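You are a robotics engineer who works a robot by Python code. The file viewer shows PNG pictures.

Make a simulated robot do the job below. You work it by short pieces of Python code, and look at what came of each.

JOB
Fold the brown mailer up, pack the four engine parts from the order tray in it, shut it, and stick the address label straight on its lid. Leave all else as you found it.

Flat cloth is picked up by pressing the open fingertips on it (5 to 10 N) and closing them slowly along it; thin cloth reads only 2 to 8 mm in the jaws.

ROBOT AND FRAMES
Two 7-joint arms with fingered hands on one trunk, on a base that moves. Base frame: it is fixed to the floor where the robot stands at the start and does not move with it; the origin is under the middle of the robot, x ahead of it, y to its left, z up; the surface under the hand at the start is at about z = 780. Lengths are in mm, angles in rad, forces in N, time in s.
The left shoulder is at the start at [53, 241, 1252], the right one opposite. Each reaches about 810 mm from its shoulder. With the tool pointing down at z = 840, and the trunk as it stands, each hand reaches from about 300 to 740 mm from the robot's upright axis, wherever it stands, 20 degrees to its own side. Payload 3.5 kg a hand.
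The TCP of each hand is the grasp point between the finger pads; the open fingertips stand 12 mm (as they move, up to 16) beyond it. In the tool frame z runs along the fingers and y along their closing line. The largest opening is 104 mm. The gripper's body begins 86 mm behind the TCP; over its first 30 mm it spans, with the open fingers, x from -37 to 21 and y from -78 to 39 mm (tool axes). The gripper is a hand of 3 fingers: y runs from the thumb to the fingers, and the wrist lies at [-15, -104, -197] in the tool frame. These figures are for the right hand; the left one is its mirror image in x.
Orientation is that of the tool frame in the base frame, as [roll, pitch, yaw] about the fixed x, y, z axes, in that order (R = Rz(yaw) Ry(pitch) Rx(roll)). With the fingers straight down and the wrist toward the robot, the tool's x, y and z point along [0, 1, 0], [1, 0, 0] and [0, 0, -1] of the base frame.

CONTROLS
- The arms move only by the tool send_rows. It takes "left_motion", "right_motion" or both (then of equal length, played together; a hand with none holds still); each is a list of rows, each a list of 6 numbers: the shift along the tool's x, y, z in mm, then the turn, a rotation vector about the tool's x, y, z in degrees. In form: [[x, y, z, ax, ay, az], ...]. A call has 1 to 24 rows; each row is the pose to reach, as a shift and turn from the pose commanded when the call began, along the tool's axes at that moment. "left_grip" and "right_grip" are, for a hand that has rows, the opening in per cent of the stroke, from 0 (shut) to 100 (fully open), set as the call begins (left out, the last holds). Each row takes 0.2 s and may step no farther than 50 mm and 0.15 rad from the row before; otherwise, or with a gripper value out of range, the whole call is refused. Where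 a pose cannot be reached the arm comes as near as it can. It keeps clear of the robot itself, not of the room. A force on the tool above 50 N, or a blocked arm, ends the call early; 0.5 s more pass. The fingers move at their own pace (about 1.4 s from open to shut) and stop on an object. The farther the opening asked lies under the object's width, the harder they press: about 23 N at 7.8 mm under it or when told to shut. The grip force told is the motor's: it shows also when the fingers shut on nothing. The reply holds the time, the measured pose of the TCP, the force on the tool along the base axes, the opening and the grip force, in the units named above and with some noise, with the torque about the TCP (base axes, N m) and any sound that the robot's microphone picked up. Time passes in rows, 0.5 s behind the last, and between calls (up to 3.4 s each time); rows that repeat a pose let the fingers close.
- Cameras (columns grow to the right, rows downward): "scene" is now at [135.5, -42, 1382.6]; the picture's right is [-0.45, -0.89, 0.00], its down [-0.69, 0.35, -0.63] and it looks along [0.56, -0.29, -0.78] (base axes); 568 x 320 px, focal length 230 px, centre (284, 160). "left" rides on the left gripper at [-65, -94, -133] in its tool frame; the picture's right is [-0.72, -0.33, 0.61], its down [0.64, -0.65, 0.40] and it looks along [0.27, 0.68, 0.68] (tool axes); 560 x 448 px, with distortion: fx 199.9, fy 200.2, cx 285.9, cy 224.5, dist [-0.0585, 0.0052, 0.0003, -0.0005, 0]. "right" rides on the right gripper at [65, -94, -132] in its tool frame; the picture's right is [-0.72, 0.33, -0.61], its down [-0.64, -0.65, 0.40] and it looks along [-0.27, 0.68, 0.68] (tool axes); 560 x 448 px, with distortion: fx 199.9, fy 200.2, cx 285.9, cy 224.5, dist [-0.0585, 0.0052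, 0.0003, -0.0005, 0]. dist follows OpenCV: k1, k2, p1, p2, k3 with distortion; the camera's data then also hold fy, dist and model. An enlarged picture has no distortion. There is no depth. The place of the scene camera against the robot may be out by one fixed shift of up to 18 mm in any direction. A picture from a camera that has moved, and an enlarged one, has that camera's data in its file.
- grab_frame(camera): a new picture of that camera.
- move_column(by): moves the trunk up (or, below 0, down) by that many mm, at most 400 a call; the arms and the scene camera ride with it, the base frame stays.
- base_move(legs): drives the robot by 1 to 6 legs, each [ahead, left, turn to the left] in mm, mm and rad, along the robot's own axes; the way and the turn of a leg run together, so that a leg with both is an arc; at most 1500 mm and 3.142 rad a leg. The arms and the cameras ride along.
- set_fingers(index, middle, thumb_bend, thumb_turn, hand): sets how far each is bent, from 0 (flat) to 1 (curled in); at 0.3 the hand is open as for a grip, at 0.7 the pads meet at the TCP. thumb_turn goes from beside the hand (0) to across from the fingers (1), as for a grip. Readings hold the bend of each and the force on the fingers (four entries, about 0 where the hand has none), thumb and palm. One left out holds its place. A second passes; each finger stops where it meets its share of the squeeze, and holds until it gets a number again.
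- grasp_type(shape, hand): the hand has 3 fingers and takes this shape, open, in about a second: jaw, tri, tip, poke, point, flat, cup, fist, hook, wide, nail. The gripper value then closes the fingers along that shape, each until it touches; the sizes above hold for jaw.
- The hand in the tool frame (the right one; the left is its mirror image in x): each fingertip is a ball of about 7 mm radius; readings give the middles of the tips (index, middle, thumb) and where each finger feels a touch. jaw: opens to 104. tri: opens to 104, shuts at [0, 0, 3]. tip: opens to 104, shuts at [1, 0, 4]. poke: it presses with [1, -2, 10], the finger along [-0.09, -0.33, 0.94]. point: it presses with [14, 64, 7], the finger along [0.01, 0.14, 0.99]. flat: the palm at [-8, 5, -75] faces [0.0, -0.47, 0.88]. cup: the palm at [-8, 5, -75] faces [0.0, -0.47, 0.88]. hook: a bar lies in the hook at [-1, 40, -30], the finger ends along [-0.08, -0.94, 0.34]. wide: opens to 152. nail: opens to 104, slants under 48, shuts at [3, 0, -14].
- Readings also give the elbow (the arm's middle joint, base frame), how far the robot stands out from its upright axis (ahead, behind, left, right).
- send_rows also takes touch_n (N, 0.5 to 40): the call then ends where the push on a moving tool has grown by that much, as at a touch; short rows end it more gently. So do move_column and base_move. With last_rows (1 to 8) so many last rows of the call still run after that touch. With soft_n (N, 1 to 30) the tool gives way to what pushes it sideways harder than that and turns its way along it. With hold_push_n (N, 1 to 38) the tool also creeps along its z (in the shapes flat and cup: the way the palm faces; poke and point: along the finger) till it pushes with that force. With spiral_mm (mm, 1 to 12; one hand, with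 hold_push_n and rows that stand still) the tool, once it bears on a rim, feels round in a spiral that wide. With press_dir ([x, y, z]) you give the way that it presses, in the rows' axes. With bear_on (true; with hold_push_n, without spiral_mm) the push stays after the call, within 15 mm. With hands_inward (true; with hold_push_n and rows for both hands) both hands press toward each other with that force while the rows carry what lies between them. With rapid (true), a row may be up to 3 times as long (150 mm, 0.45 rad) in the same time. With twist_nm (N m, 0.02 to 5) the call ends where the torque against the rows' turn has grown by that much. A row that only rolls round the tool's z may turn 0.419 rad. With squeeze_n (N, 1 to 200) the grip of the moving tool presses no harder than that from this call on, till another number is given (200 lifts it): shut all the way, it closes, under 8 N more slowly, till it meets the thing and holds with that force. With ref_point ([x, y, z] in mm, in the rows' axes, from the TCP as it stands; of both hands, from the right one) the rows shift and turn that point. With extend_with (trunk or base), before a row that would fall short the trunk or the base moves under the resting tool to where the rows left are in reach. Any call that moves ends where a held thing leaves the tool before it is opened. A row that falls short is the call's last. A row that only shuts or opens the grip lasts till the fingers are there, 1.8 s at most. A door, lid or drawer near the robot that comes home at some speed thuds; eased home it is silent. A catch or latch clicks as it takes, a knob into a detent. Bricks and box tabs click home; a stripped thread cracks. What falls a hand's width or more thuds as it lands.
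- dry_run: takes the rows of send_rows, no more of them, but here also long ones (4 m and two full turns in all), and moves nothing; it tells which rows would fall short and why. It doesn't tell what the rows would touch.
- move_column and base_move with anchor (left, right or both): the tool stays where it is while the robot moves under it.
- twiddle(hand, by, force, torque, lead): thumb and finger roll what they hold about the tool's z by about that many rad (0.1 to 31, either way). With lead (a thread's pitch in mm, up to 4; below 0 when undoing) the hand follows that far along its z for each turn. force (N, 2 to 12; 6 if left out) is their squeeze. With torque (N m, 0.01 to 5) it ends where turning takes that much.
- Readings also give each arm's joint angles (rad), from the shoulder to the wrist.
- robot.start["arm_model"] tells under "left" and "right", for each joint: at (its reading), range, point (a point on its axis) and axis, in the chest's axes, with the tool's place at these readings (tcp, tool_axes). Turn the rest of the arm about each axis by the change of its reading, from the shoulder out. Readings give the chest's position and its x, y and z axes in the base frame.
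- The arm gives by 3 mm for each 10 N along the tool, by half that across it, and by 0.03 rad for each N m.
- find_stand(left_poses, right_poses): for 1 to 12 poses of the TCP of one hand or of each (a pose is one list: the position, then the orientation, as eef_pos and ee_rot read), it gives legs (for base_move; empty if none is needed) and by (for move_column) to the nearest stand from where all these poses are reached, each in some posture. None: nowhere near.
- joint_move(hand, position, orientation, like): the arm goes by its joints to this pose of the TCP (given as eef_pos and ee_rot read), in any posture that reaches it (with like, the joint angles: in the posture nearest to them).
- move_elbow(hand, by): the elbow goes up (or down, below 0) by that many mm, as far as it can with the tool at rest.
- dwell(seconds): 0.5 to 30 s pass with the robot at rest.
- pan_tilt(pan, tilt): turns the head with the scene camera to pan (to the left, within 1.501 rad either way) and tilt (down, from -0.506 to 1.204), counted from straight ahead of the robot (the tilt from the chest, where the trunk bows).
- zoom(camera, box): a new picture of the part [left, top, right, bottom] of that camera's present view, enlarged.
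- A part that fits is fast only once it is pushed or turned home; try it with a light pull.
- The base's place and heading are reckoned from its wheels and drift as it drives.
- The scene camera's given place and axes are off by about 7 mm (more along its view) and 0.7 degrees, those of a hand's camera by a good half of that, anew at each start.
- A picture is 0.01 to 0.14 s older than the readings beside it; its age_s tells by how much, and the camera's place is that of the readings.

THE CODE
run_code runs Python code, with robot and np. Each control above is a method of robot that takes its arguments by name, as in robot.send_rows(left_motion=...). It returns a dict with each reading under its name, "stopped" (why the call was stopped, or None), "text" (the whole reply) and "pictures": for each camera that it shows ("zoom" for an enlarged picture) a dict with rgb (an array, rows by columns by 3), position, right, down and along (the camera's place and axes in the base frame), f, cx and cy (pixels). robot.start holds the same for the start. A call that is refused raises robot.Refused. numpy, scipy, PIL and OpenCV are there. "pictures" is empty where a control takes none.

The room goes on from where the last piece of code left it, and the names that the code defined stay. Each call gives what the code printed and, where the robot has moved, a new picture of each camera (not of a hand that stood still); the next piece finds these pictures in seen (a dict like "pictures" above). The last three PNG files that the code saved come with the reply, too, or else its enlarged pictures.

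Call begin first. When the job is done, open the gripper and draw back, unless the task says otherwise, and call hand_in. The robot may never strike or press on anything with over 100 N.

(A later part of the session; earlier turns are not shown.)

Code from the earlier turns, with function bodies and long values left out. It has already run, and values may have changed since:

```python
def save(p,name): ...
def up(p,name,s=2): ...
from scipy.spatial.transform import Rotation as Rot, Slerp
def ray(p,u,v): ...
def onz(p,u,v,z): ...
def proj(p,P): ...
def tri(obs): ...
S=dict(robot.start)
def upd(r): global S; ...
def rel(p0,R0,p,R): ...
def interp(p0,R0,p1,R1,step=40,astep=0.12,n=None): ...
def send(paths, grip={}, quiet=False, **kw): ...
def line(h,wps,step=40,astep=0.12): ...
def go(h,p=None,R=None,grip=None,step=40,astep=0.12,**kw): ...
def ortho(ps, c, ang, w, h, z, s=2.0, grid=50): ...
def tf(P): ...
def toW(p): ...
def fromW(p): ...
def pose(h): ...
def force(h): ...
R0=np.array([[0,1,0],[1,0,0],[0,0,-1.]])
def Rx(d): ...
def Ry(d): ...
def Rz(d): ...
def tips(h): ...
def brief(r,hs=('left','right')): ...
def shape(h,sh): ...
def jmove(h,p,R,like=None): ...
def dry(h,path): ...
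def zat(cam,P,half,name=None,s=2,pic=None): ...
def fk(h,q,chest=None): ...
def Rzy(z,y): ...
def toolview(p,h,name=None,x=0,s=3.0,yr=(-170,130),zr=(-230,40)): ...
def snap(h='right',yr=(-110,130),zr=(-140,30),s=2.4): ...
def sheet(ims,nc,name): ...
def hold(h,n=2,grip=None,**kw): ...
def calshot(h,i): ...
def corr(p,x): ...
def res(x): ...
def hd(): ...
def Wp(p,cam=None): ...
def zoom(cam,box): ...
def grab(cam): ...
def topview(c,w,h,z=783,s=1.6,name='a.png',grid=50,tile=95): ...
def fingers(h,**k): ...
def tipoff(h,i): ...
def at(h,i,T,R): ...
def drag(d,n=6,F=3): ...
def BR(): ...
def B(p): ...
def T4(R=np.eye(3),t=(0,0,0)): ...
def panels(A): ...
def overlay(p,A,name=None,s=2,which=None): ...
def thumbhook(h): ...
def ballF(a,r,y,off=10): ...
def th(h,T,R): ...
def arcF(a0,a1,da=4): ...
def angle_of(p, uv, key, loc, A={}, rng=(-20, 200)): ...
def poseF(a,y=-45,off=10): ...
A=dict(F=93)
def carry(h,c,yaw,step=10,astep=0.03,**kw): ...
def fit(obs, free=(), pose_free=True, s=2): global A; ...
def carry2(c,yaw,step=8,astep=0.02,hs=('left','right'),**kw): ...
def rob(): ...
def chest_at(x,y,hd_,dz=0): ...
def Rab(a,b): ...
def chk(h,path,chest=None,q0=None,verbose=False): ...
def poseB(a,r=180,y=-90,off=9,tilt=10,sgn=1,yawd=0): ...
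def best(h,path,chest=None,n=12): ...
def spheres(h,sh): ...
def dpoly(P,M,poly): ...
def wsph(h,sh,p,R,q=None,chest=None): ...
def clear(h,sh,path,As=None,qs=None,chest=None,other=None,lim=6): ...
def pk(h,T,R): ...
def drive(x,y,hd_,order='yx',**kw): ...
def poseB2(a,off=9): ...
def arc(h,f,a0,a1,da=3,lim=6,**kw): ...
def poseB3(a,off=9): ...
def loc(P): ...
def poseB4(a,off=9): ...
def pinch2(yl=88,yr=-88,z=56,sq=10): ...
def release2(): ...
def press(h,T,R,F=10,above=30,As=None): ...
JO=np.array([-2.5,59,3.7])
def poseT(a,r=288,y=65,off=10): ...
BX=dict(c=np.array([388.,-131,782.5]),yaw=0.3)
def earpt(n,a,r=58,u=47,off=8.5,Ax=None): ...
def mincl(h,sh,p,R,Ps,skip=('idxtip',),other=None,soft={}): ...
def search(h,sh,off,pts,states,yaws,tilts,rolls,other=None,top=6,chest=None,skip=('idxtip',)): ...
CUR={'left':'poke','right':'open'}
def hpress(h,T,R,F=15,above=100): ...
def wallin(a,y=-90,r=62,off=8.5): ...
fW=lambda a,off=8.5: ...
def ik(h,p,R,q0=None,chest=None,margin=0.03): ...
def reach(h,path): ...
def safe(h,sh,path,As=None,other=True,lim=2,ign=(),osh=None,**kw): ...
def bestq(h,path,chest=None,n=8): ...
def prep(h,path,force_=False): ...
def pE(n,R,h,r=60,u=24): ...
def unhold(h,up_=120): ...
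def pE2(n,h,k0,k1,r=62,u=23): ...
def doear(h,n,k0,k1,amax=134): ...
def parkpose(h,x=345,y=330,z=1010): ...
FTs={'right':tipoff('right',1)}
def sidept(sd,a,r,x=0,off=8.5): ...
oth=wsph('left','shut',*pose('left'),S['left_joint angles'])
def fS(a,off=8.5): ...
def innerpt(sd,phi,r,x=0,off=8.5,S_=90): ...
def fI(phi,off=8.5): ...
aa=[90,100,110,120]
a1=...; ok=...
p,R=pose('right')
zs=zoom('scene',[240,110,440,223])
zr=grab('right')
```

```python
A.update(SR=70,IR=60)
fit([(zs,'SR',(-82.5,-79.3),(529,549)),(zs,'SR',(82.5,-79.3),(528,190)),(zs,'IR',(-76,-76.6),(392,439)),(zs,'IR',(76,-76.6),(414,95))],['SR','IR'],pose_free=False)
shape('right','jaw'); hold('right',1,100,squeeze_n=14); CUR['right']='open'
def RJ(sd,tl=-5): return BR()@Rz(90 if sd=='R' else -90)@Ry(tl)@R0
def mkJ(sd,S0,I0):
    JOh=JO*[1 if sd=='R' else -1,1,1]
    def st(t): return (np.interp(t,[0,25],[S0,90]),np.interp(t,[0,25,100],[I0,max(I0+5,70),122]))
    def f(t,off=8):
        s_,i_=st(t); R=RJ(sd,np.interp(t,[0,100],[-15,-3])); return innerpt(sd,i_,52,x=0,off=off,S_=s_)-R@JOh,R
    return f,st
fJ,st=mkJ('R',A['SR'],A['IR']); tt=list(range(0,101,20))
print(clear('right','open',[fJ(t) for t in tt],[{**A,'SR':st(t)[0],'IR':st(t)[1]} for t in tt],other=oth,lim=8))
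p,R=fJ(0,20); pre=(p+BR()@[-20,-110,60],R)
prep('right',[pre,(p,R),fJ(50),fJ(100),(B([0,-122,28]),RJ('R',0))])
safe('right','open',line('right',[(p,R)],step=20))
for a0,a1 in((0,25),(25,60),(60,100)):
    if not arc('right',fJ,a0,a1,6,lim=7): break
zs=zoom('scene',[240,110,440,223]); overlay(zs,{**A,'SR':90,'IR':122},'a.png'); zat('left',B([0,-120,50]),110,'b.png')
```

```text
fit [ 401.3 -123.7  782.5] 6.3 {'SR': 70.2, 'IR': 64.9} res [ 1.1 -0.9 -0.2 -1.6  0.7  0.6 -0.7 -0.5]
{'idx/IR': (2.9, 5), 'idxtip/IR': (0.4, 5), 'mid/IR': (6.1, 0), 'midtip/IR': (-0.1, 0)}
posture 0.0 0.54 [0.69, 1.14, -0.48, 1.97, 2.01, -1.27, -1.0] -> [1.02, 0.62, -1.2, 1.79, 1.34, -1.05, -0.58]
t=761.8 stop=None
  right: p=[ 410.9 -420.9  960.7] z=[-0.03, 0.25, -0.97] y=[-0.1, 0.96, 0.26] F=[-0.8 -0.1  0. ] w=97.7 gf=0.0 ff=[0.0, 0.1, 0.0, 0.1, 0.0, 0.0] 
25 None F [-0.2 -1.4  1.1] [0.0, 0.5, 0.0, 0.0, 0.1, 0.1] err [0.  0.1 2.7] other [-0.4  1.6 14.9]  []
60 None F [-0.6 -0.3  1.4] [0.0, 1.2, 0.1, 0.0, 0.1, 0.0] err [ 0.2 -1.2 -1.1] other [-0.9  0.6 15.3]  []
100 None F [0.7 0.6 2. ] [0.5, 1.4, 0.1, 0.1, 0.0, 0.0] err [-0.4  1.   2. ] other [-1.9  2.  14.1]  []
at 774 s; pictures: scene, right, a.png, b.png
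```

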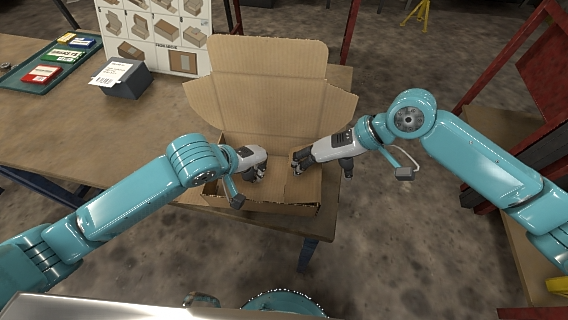

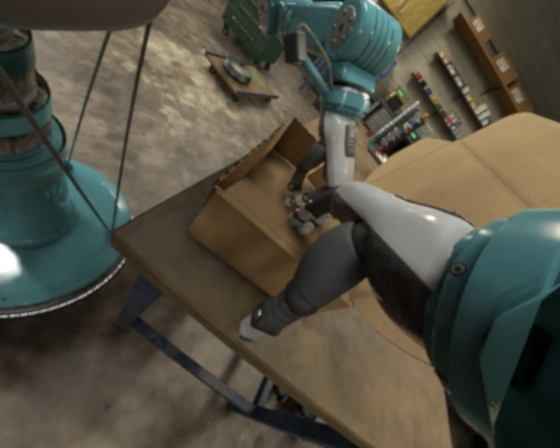

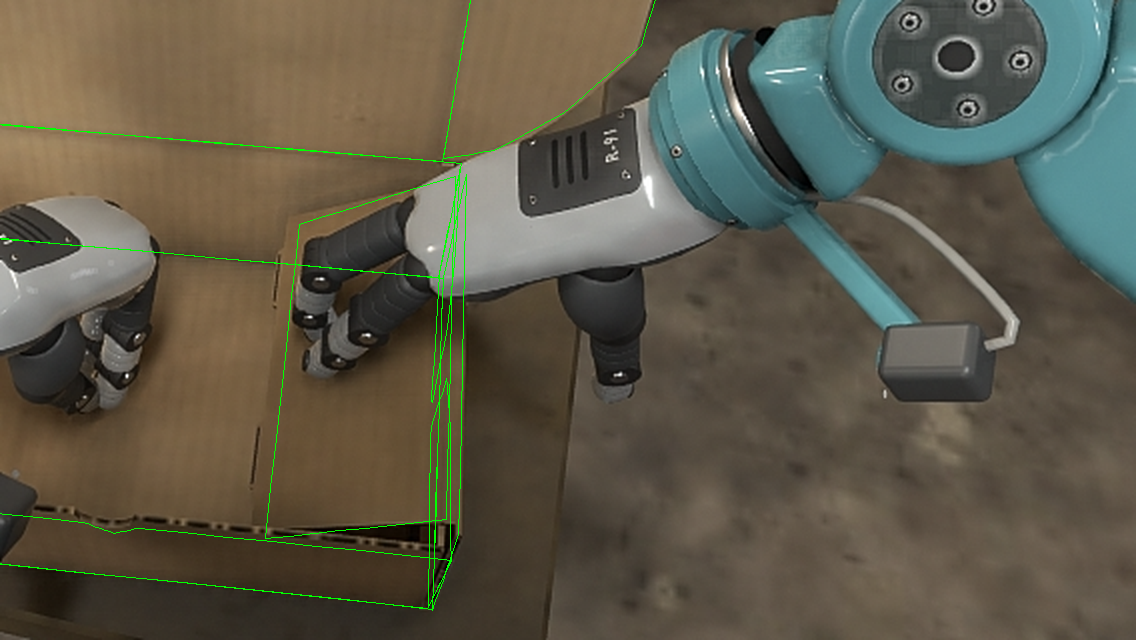

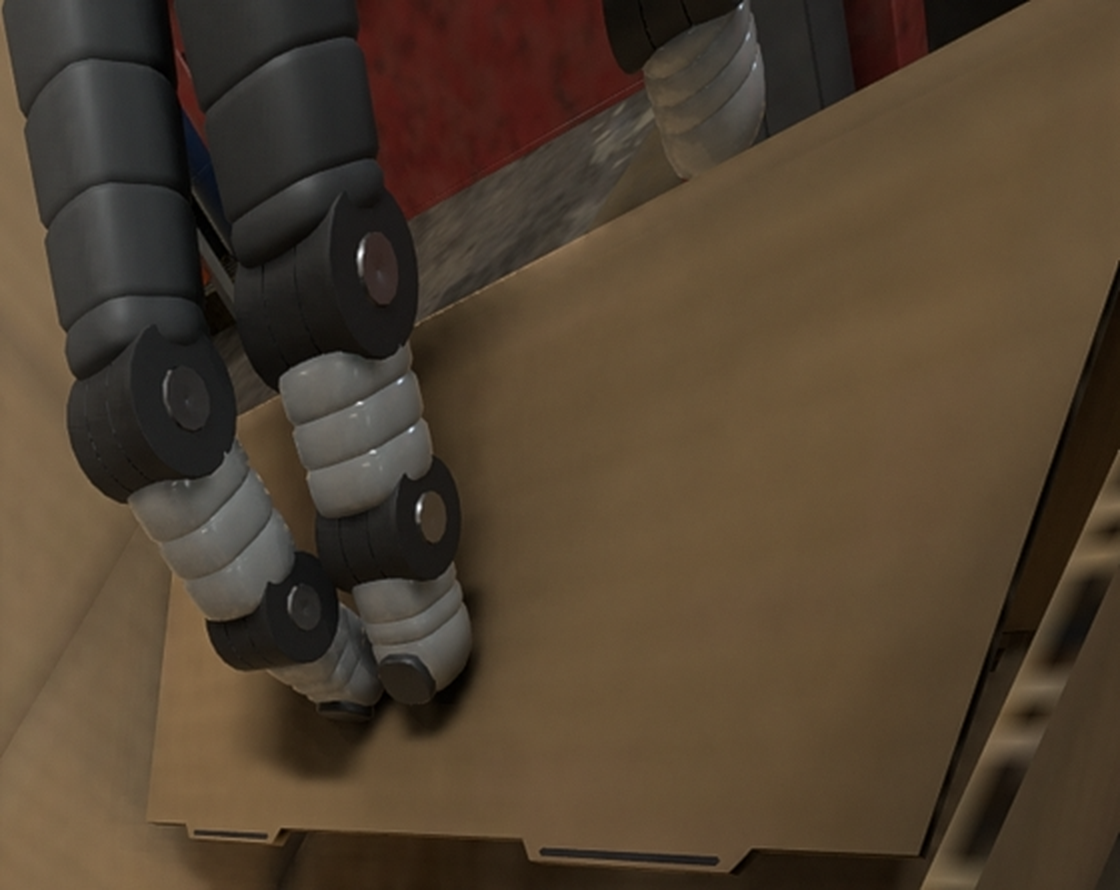

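```python
def sounds(r): return [l for l in r['text'].split('\n') if not l.startswith(('left_','right_','time','trunk tr','robot x','stands out','chest','head pan')) and 'joints allow' not in l]
def jstep(h,sd,F,w,n=2,tl=-3,**kw):
    # put the finger tips' middle at F (box frame) with opening w
    R=RJ(sd,tl); p=B(F)-R@np.array([-2.5*(1 if h=='right' else -1),7+w/2,3.7])
    p0,R0_=pose(h); path=interp(p0,R0_,p,R,n=n)+[(p,R)]
    r=send({h:path},{h:max(0,w/1.04)},quiet=True,**kw); T=np.array([loc(t) for t in tips(h)])
    print(round(w),r['stopped'],'fing',T[:2].mean(0),'thumb',T[2],'w',S[h+'_width'],'ff',S[h+'_finger forces'],'F',BR().T@force(h),sounds(r)); return r
def rollin(h,sd,phis):
    s=1 if sd=='L' else -1
    for ph in phis:
        F=loc(innerpt(sd,ph,np.interp(ph,[122,150],[52,56]),off=8)); w=abs(F[1]-s*134)-14
        r=jstep(h,sd,F,w)
        if r['stopped'] or np.linalg.norm(force(h))>10: return False
    return True
F0=loc(innerpt('R',122,52,off=8)); print(F0)
for w in(88,77,66,58): jstep('right','R',F0,w)
rollin('right','R',[130,138,146,154,160])
zs=zoom('scene',[240,110,440,223]); overlay(zs,{**A,'SR':90,'IR':160},'a.png'); zat('left',B([0,-120,35]),100,'b.png')
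```

```text
[ -0.  -71.7  61.3]
88 None fing [ -0.8 -70.9  58.4] thumb [  -3.5 -169.    54.4] w 87.9 ff [1.5, 0.1, 0.0, 0.0, 0.0, 0.0] F [0.  1.3 1.4] []
77 None fing [  0.6 -72.1  61.6] thumb [  -1.  -153.1   58.1] w 72.0 ff [1.5, 0.5, 0.0, 0.1, 0.0, 0.1] F [0.1 2.9 1.6] []
66 None fing [  0.7 -71.6  59.2] thumb [  -2.8 -152.1   55.5] w 65.3 ff [0.3, 1.1, 0.0, 0.0, 0.1, 0.1] F [0.3 0.9 1.4] []
58 None fing [  0.5 -71.7  63.3] thumb [  -2.1 -144.6   60.6] w 57.5 ff [0.1, 0.8, 0.1, 0.0, 0.2, 0.0] F [0.3 0.7 1. ] []
46 None fing [ -2.3 -72.6  53.2] thumb [  -3.3 -131.9   51.5] w 46.7 ff [1.2, 0.9, 0.0, 0.0, 2.9, 0.1] F [-0.5  0.   1.3] []
43 None fing [ -1.  -78.3  47.5] thumb [  -3.2 -132.5   45.1] w 41.8 ff [1.5, 0.6, 0.0, 0.1, 0.6, 0.0] F [-1.3  0.7  2.4] []
38 None fing [  0.5 -84.2  39.1] thumb [  -2.  -132.1   37.5] w 34.5 ff [1.7, 0.4, 0.0, 0.1, 1.7, 0.0] F [-0.8 -1.2  2.8] []
32 None fing [  2.5 -88.5  34.4] thumb [  -0.7 -131.7   32.4] w 30.8 ff [1.7, 0.3, 0.0, 0.0, 3.1, 0.0] F [-1.6 -2.2  3.8] []
27 None fing [  1.2 -94.8  30.9] thumb [  -1.8 -133.    29.9] w 27.0 ff [1.6, 0.2, 0.1, 0.0, 2.2, 0.0] F [ 1.1 -1.6  2.7] []
at 787 s; pictures: scene, right, a.png, b.png
```

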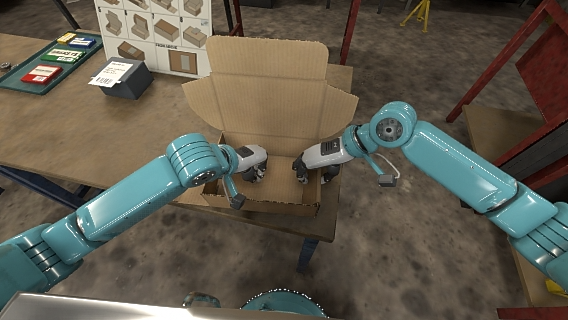

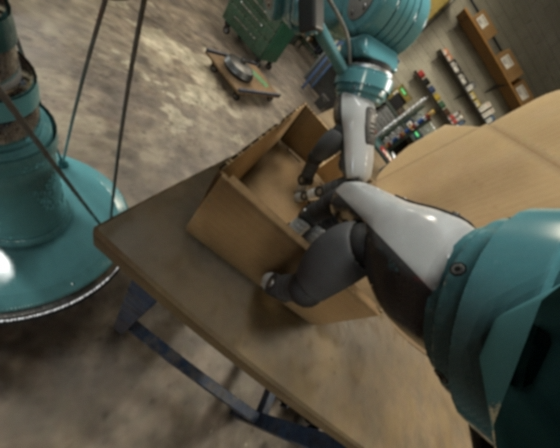

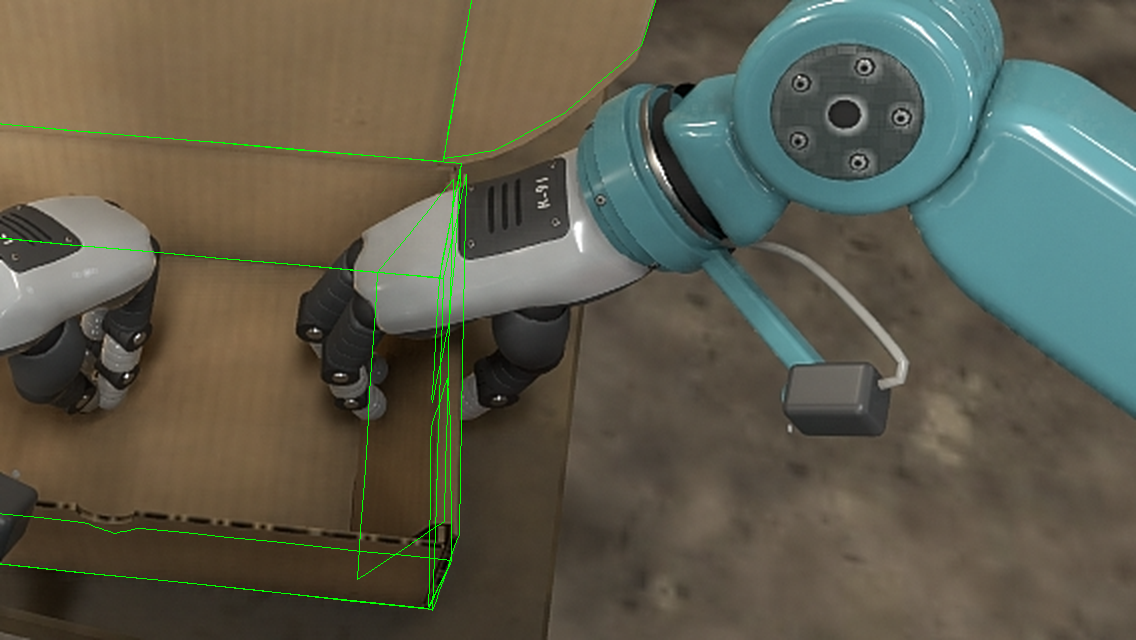

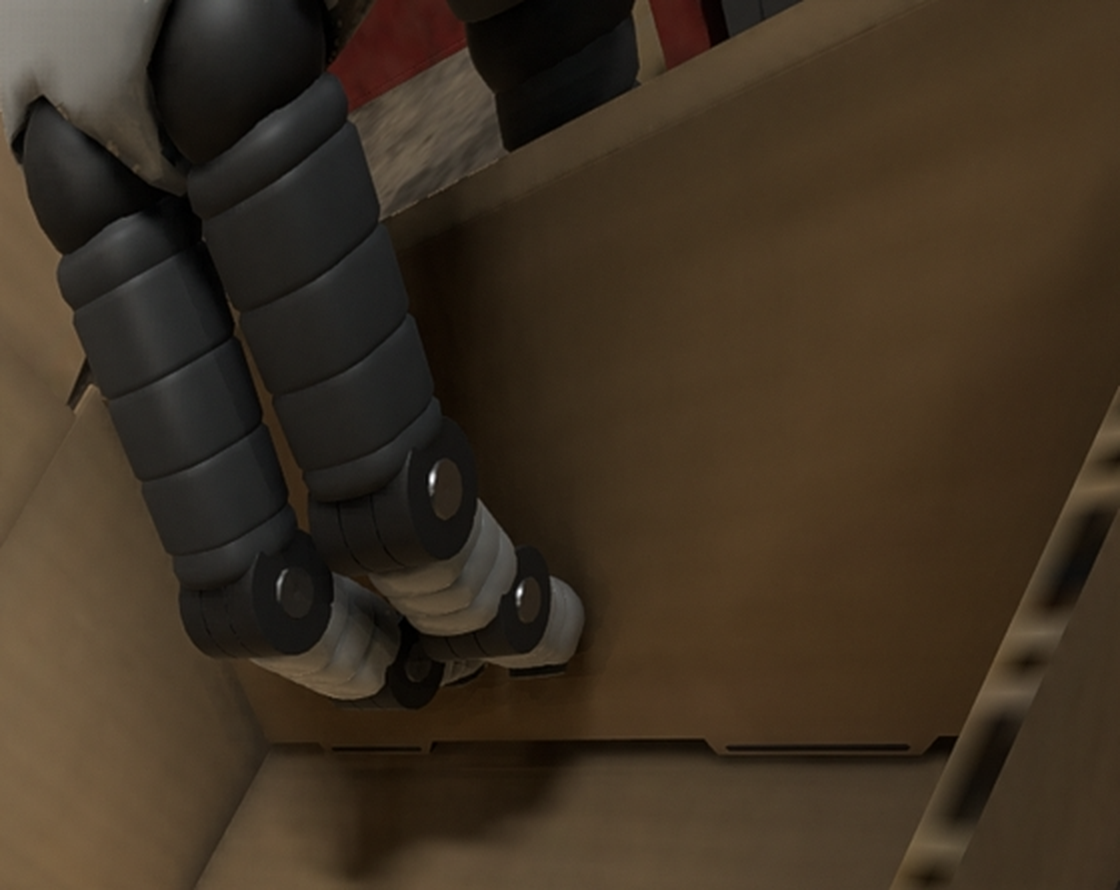

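```python
rollin('right','R',[166,172,178])
zat('left',B([0,-120,25]),100,'a.png')
r=jstep('right','R',[0,-113,25],4,n=3)
zat('left',B([0,-120,25]),100,'b.png')
```

```text
22 None fing [ -0.1 -95.8  28.2] thumb [  -2.4 -131.9   27.3] w 24.3 ff [5.1, 2.3, 0.0, 0.0, 5.7, 0.1] F [1.5 1.2 2.5] []
16 None fing [  0.1 -96.7  28.5] thumb [  -2.6 -130.8   29.8] w 23.1 ff [11.4, 6.4, 0.0, 0.0, 8.4, 0.1] F [2.8 8.  4.9] []
11 None fing [ -0.9 -97.3  26.8] thumb [  -2.5 -132.3   27. ] w 23.7 ff [14.4, 8.7, 0.0, 0.0, 8.5, 0.0] F [ 0.7 11.8 15.2] []
4 None fing [  -1.  -100.4   28.7] thumb [  -4.1 -134.4   29.4] w 24.1 ff [16.0, 9.5, 0.1, 0.1, 7.5, 0.0] F [ 1.1 15.2 15. ] []
at 791 s; pictures: scene, right, a.png, b.png
```

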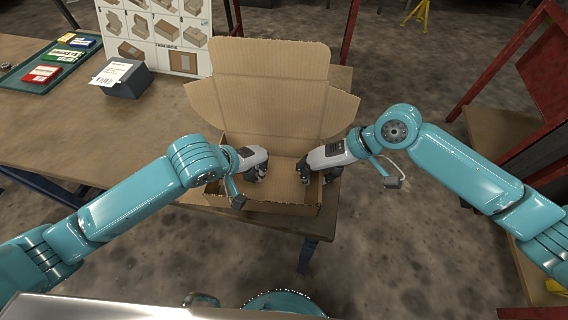

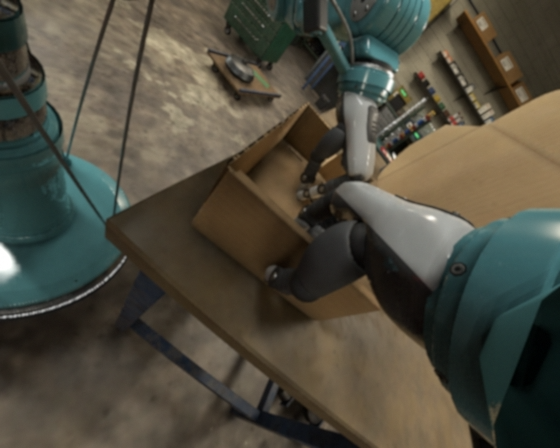

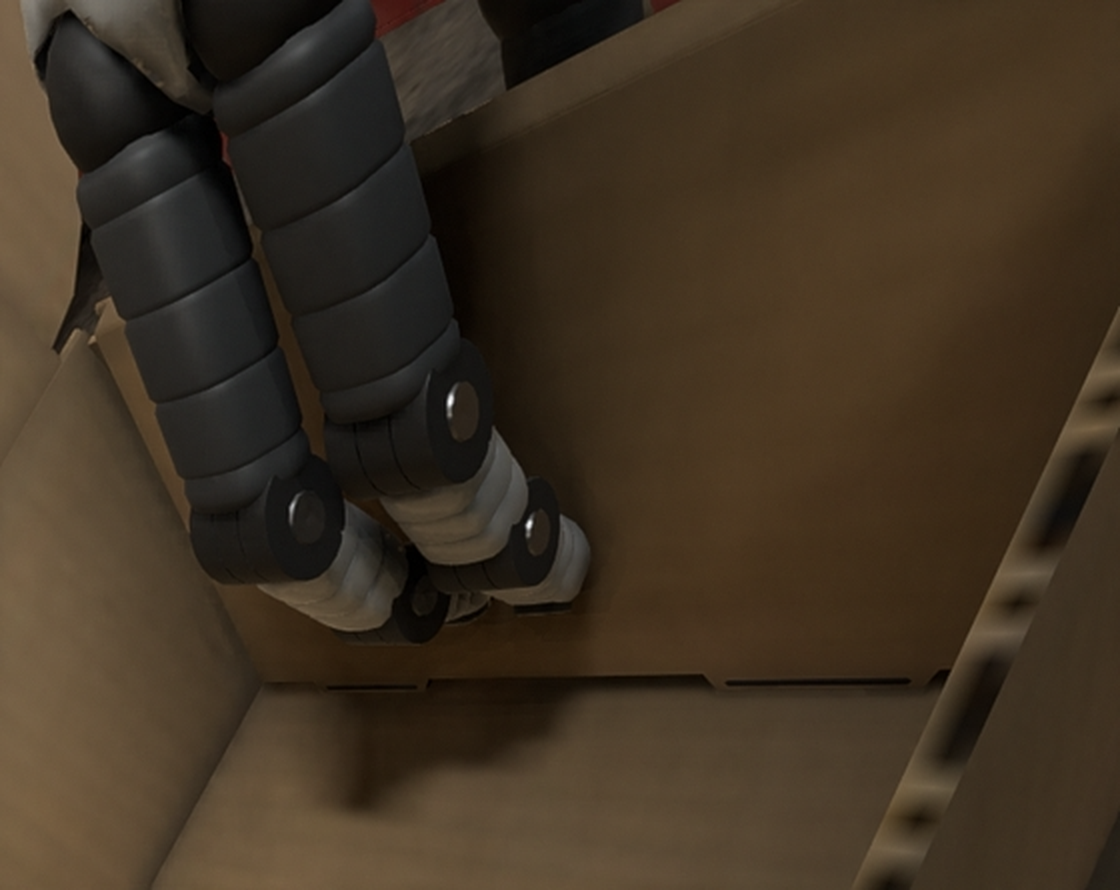

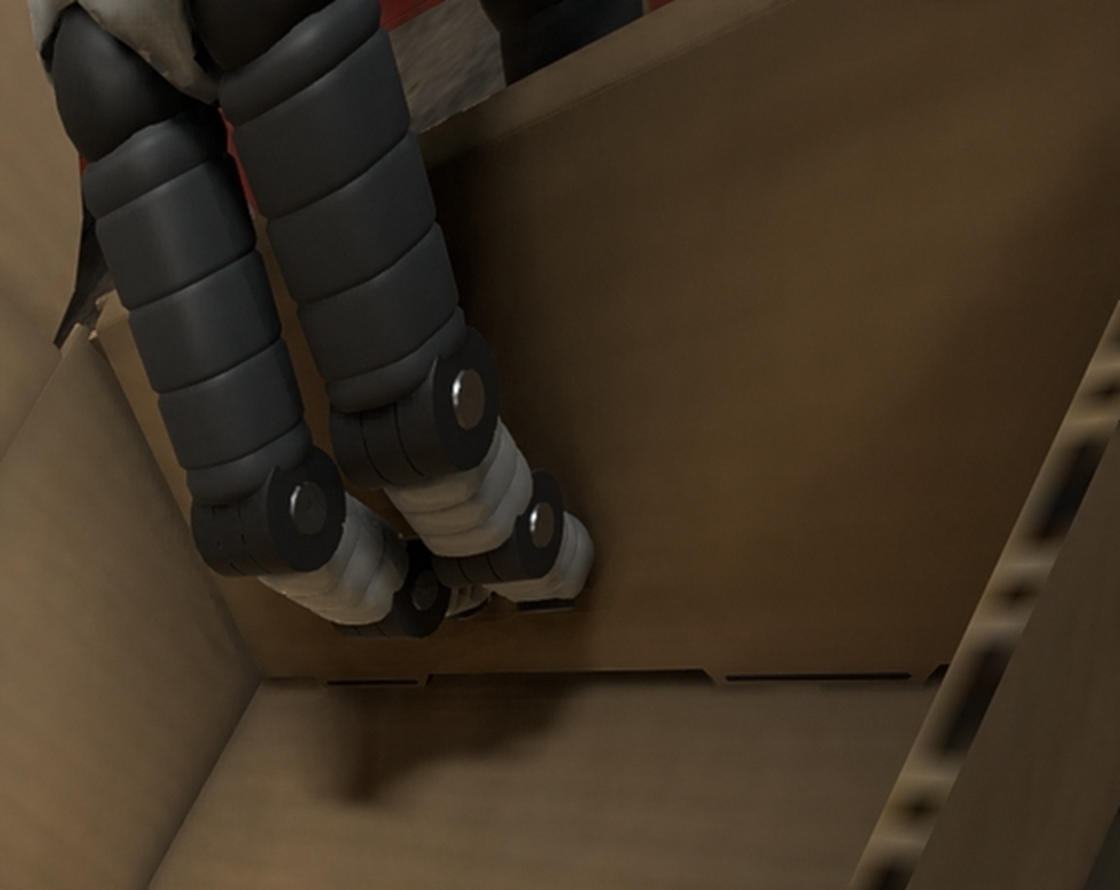

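```python
def rep(h,r=None):
    T=np.array([loc(t) for t in tips(h)]); print('fing',T[:2].mean(0),'thumb',T[2],'w',S[h+'_width'],'gf',S[h+'_finger_force'],'ff',S[h+'_finger forces'],'F',BR().T@force(h),(r['stopped'],sounds(r)) if r else '')
p,R=pose('right')
r=send({'right':[(p+BR()@[0,1,1],R)]*3},quiet=True); rep('right',r)
p,R=pose('right')
r=send({'right':[(p+BR()@[0,2,2],R)]*3},quiet=True); rep('right',r)
print('holder',loc(pose('left')[0]),force('left'))
zat('scene',B([-80,-118,60]),48,'a.png'); zat('right',B([-82,-120,60]),50,'b.png'); zat('left',B([-40,-105,3]),50,'c.png')
```

```text
fing [  -1.  -100.2   28.6] thumb [  -4.1 -134.2   29.5] w 24.1 gf 14.1 ff [14.9, 8.8, 0.0, 0.0, 8.5, 0.1] F [ 0.3 11.3 14.1] (None, [])
fing [  -1.  -100.1   28.7] thumb [  -4.1 -134.1   29.7] w 24.0 gf 14.2 ff [13.6, 8.1, 0.0, 0.0, 8.4, 0.0] F [ 1.5 10.9 12. ] (None, [])
holder [-2.7 25.4 12.2] [ 0.6 -3.5 15.3]
at 792 s; pictures: scene, a.png, b.png, c.png
```

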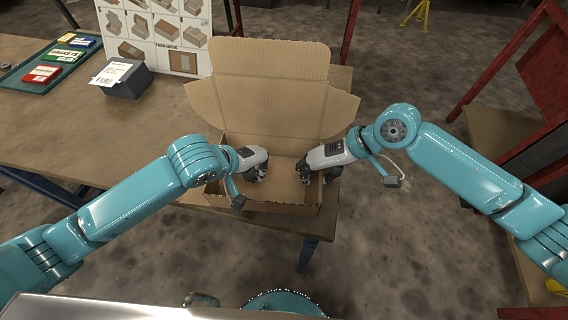

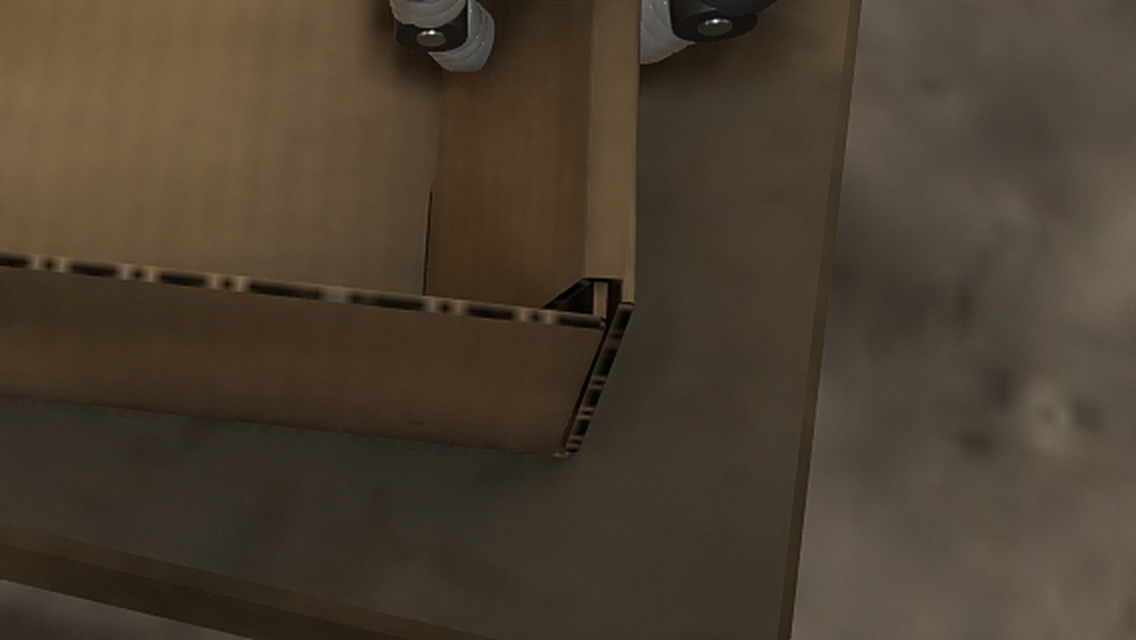

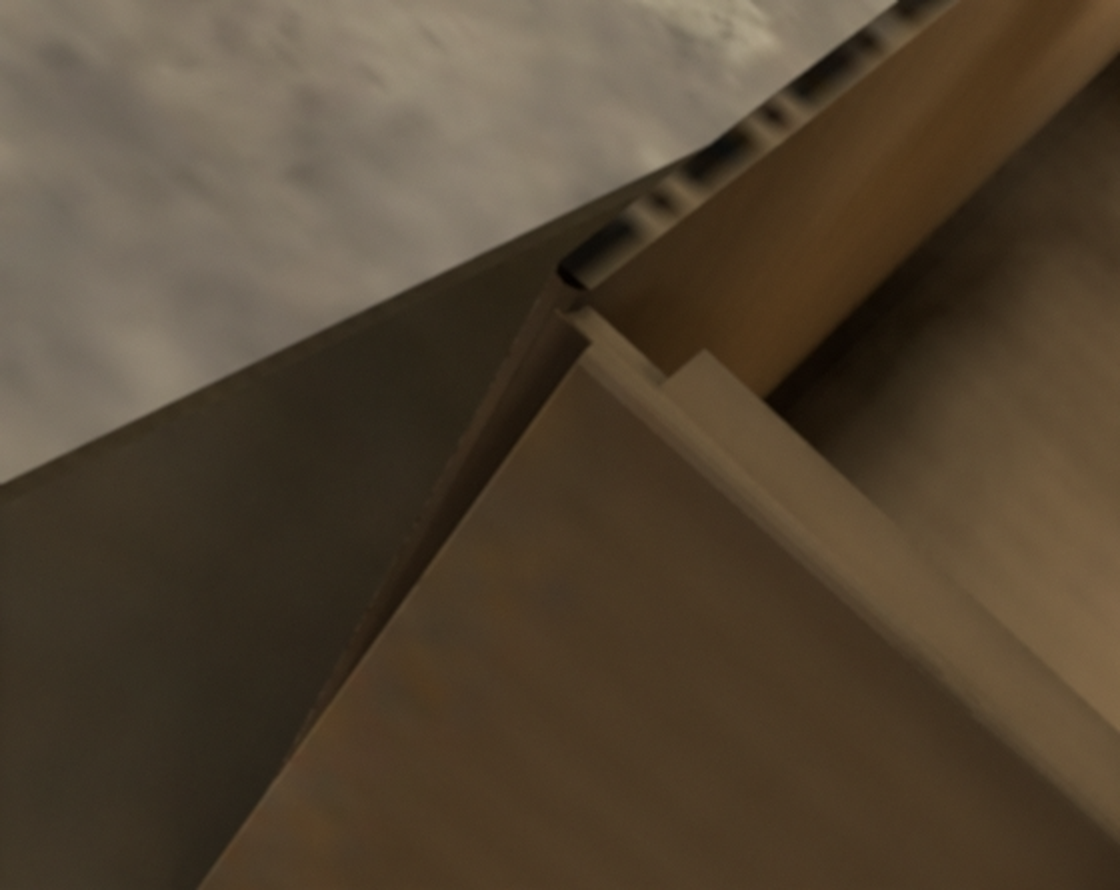

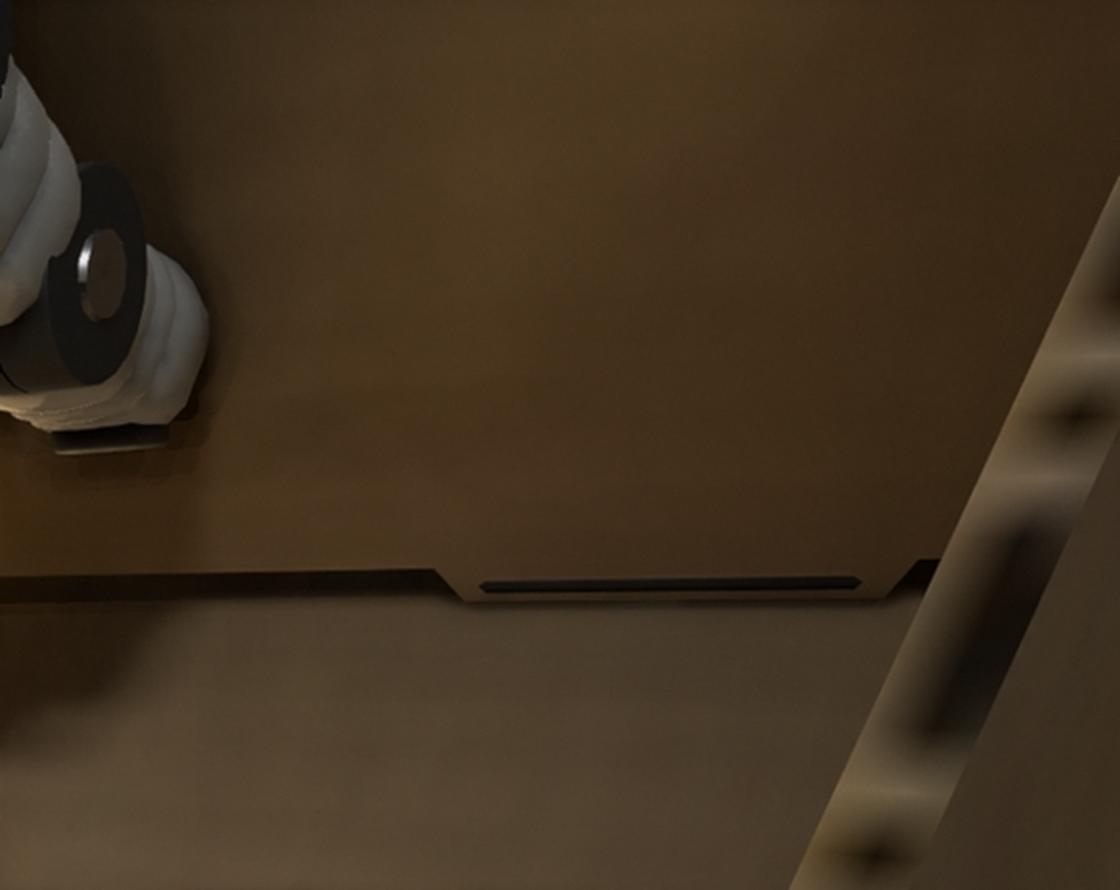

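```python
def nudge(h,d=(0,0,0),rot=None,n=3,grip=None,**kw):
    p,R=pose(h); R1=R if rot is None else rot@R
    path=interp(p,R,p+BR()@np.array(d,float),R1,n=max(1,n-2))
    return send({h:path+[path[-1]]*2},{} if grip is None else {h:grip},quiet=True,**kw)
def unload(h,target=(0,0,0),tol=2.0,it=8,g=0.25):
    for i in range(it):
        F=BR().T@force(h)-np.array(target)
        if np.linalg.norm(F)<tol: break
        r=nudge(h,np.clip(F*g,-3,3),n=4); rep(h,r)
unload('right')
```

```text
fing [ -0.5 -98.8  26.6] thumb [  -2.6 -133.6   26.7] w 23.3 gf 13.9 ff [12.2, 6.7, 0.0, 0.0, 9.5, 0.0] F [1.4 7.1 7.3] (None, [])
fing [  -0.7 -100.    26.9] thumb [  -3.8 -133.9   27.3] w 22.4 gf 13.9 ff [10.4, 5.3, 0.0, 0.0, 10.6, 0.0] F [1.1 4.2 6.1] (None, [])
fing [ -0.2 -99.5  26.9] thumb [  -3.9 -133.2   28.2] w 22.1 gf 14.1 ff [9.3, 5.2, 0.0, 0.0, 10.9, 0.0] F [-0.3  3.2  3.7] (None, [])
fing [ -0.4 -99.5  27.1] thumb [  -4.1 -133.2   28.4] w 22.2 gf 14.3 ff [9.0, 5.1, 0.0, 0.1, 10.3, 0.0] F [1.2 3.5 0.6] (None, [])
fing [ -0.1 -99.3  27. ] thumb [  -4.3 -134.8   27.7] w 22.1 gf 13.7 ff [8.4, 5.1, 0.1, 0.0, 11.0, 0.1] F [0.2 0.7 0.8] (None, [])
at 797 s; pictures: scene
```

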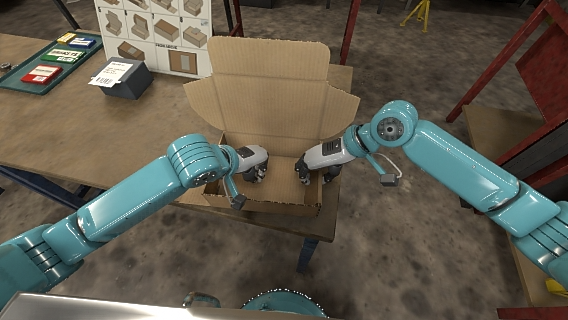

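```python
def RB(ax,d): return BR()@Rot.from_euler(ax,d,degrees=True).as_matrix()@BR().T
r=nudge('right',(0,0,0.5),RB('x',6),n=5); rep('right',r)
r=nudge('right',(0,0,0.5),RB('x',6),n=5); rep('right',r)
r=nudge('right',(0,0,0),None,n=5,grip=0,squeeze_n=22); rep('right',r)
zat('left',B([-20,-110,20]),100,'a.png')
```

```text
fing [   0.4 -100.2   29.8] thumb [  -3.  -133.6   27.6] w 22.1 gf 14.3 ff [6.7, 3.8, 0.1, 0.0, 12.1, 0.0] F [-0.6 -0.8  0.9] (None, [])
fing [   0.3 -100.9   32.4] thumb [  -2.9 -133.6   26.8] w 21.6 gf 14.0 ff [6.1, 3.3, 0.0, 0.1, 12.9, 0.1] F [-2.  -2.4 -0.8] (None, [])
fing [  -0.6 -103.2   32.9] thumb [  -3.5 -132.1   27.4] w 18.9 gf 22.2 ff [10.3, 5.6, 0.0, 0.0, 20.7, 0.0] F [-1.5 -4.3  0.6] (None, [])
at 800 s; pictures: scene, right, a.png
```

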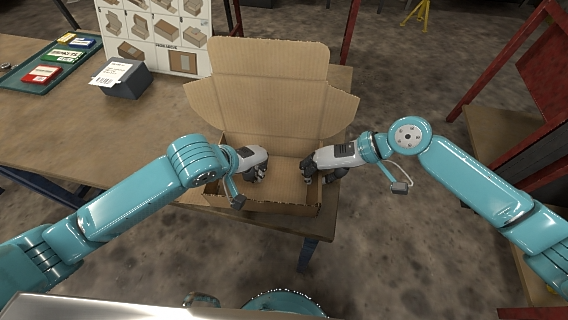

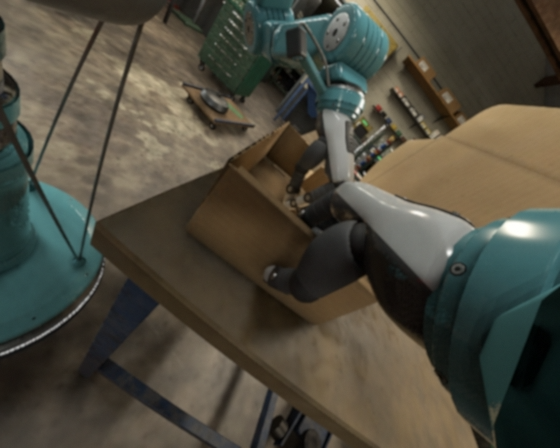

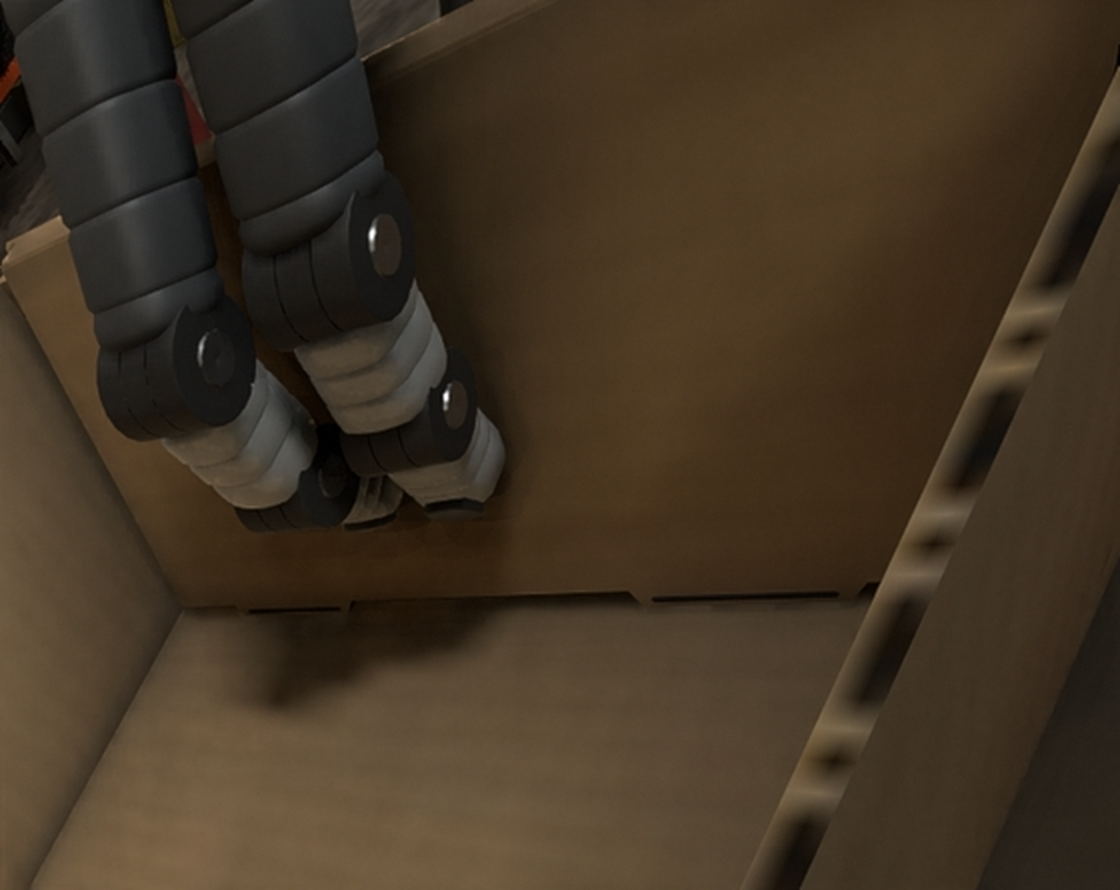

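```python
r=nudge('right',(0,3,0),None,n=4,grip=32); rep('right',r)
R=RJ('R',-8); w=33
path=interp(*pose('right'),B([0,-88,16])-R@np.array([-2.5,7+w/2,3.7]),R,n=6)
print(clear('right',32,path[-1:],{**A,'SR':90,'IR':160},lim=8))
r=send({'right':path+[path[-1]]},quiet=True,touch_n=6); rep('right',r)
r=nudge('right',(0,-4,0),None,n=6,grip=0,squeeze_n=200); rep('right',r)
unload('right',tol=3,it=4)
zat('left',B([-20,-110,20]),100,'a.png')
```

```text
fing [  0.5 -92.3  33.5] thumb [  -2.6 -140.2   22.9] w 33.5 gf 0.0 ff [0.1, 0.0, 0.0, 0.0, 0.0, 0.0] F [ 0.2 -0.8 -0.4] (None, [])
{'idxtip/base': (7.9, 0), 'midtip/base': (7.7, 0), 'thbtip/base': (5.5, 0), 'thb/FR': (7.8, 0), 'thbtip/FR': (7.1, 0), 'thb/SR': (2.8, 0), 'thbtip/SR': (1.0, 0), 'idx/IR': (-0.0, 0), 'idxtip/IR': (-1.5, 0), 'mid/IR': (3.0, 0), 'midtip/IR': (-1.6, 0), 'thbtip/table': (3.9, 0)}
fing [ -1.2 -87.6  16.2] thumb [  -3.6 -136.3   10. ] w 34.1 gf 0.0 ff [0.0, 0.0, 0.0, 0.0, 0.3, 0.0] F [ 1.1 -0.5  0.5] (None, [])
fing [  -0.2 -105.7   14.2] thumb [  -3.2 -133.1   10.9] w 15.1 gf 22.9 ff [11.3, 4.6, 0.0, 0.0, 17.3, 0.0] F [-1.2 -2.   0.7] (None, [])
at 806 s; pictures: scene, right, a.png
```

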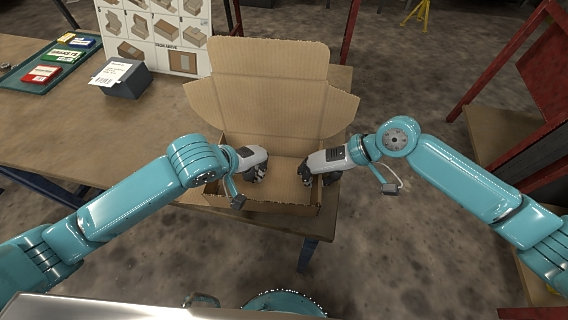

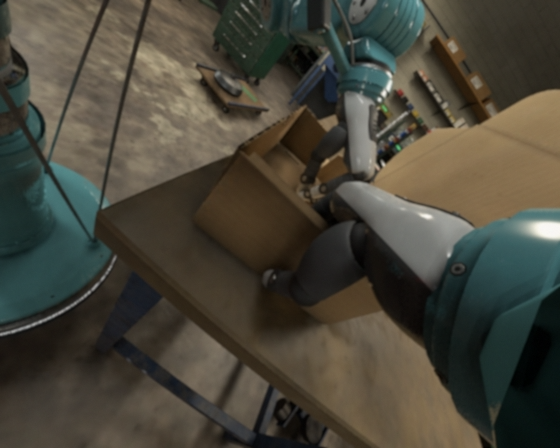

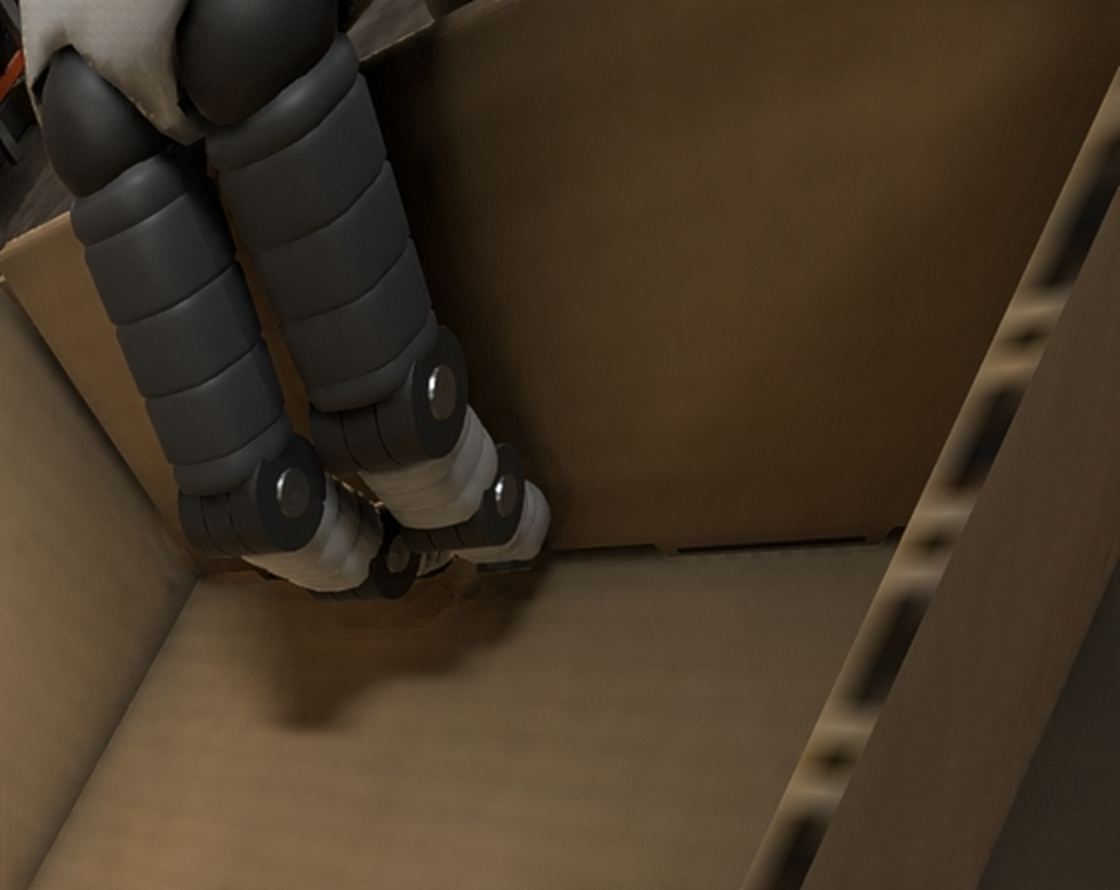

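```python
r=hold('left',5,hold_push_n=28,bear_on=True); print(force('left'),loc(pose('left')[0]))
for i in range(6):
    r=nudge('right',(0,-1.5,0.4),n=4); rep('right',r); print('   holder',loc(pose('left')[0]),force('left'))
    if S['right_width']<9 or r['stopped'] or np.linalg.norm(force('right'))>16: break
zat('left',B([-20,-110,20]),100,'a.png')
```

```text
[-4.6 -0.3 26.6] [-2.4 25.3 12.1]
fing [  -1.9 -113.1   13.9] thumb [  -3.6 -132.    12.1] w 6.6 gf 23.0 ff [11.7, 3.2, 0.0, 0.0, 20.2, 0.0] F [ 1.  -5.7 -0.5] (None, [])
   holder [-1.8 25.9 11.3] [-4.4 -0.4 27.3]
at 808 s; pictures: scene, right, a.png
```

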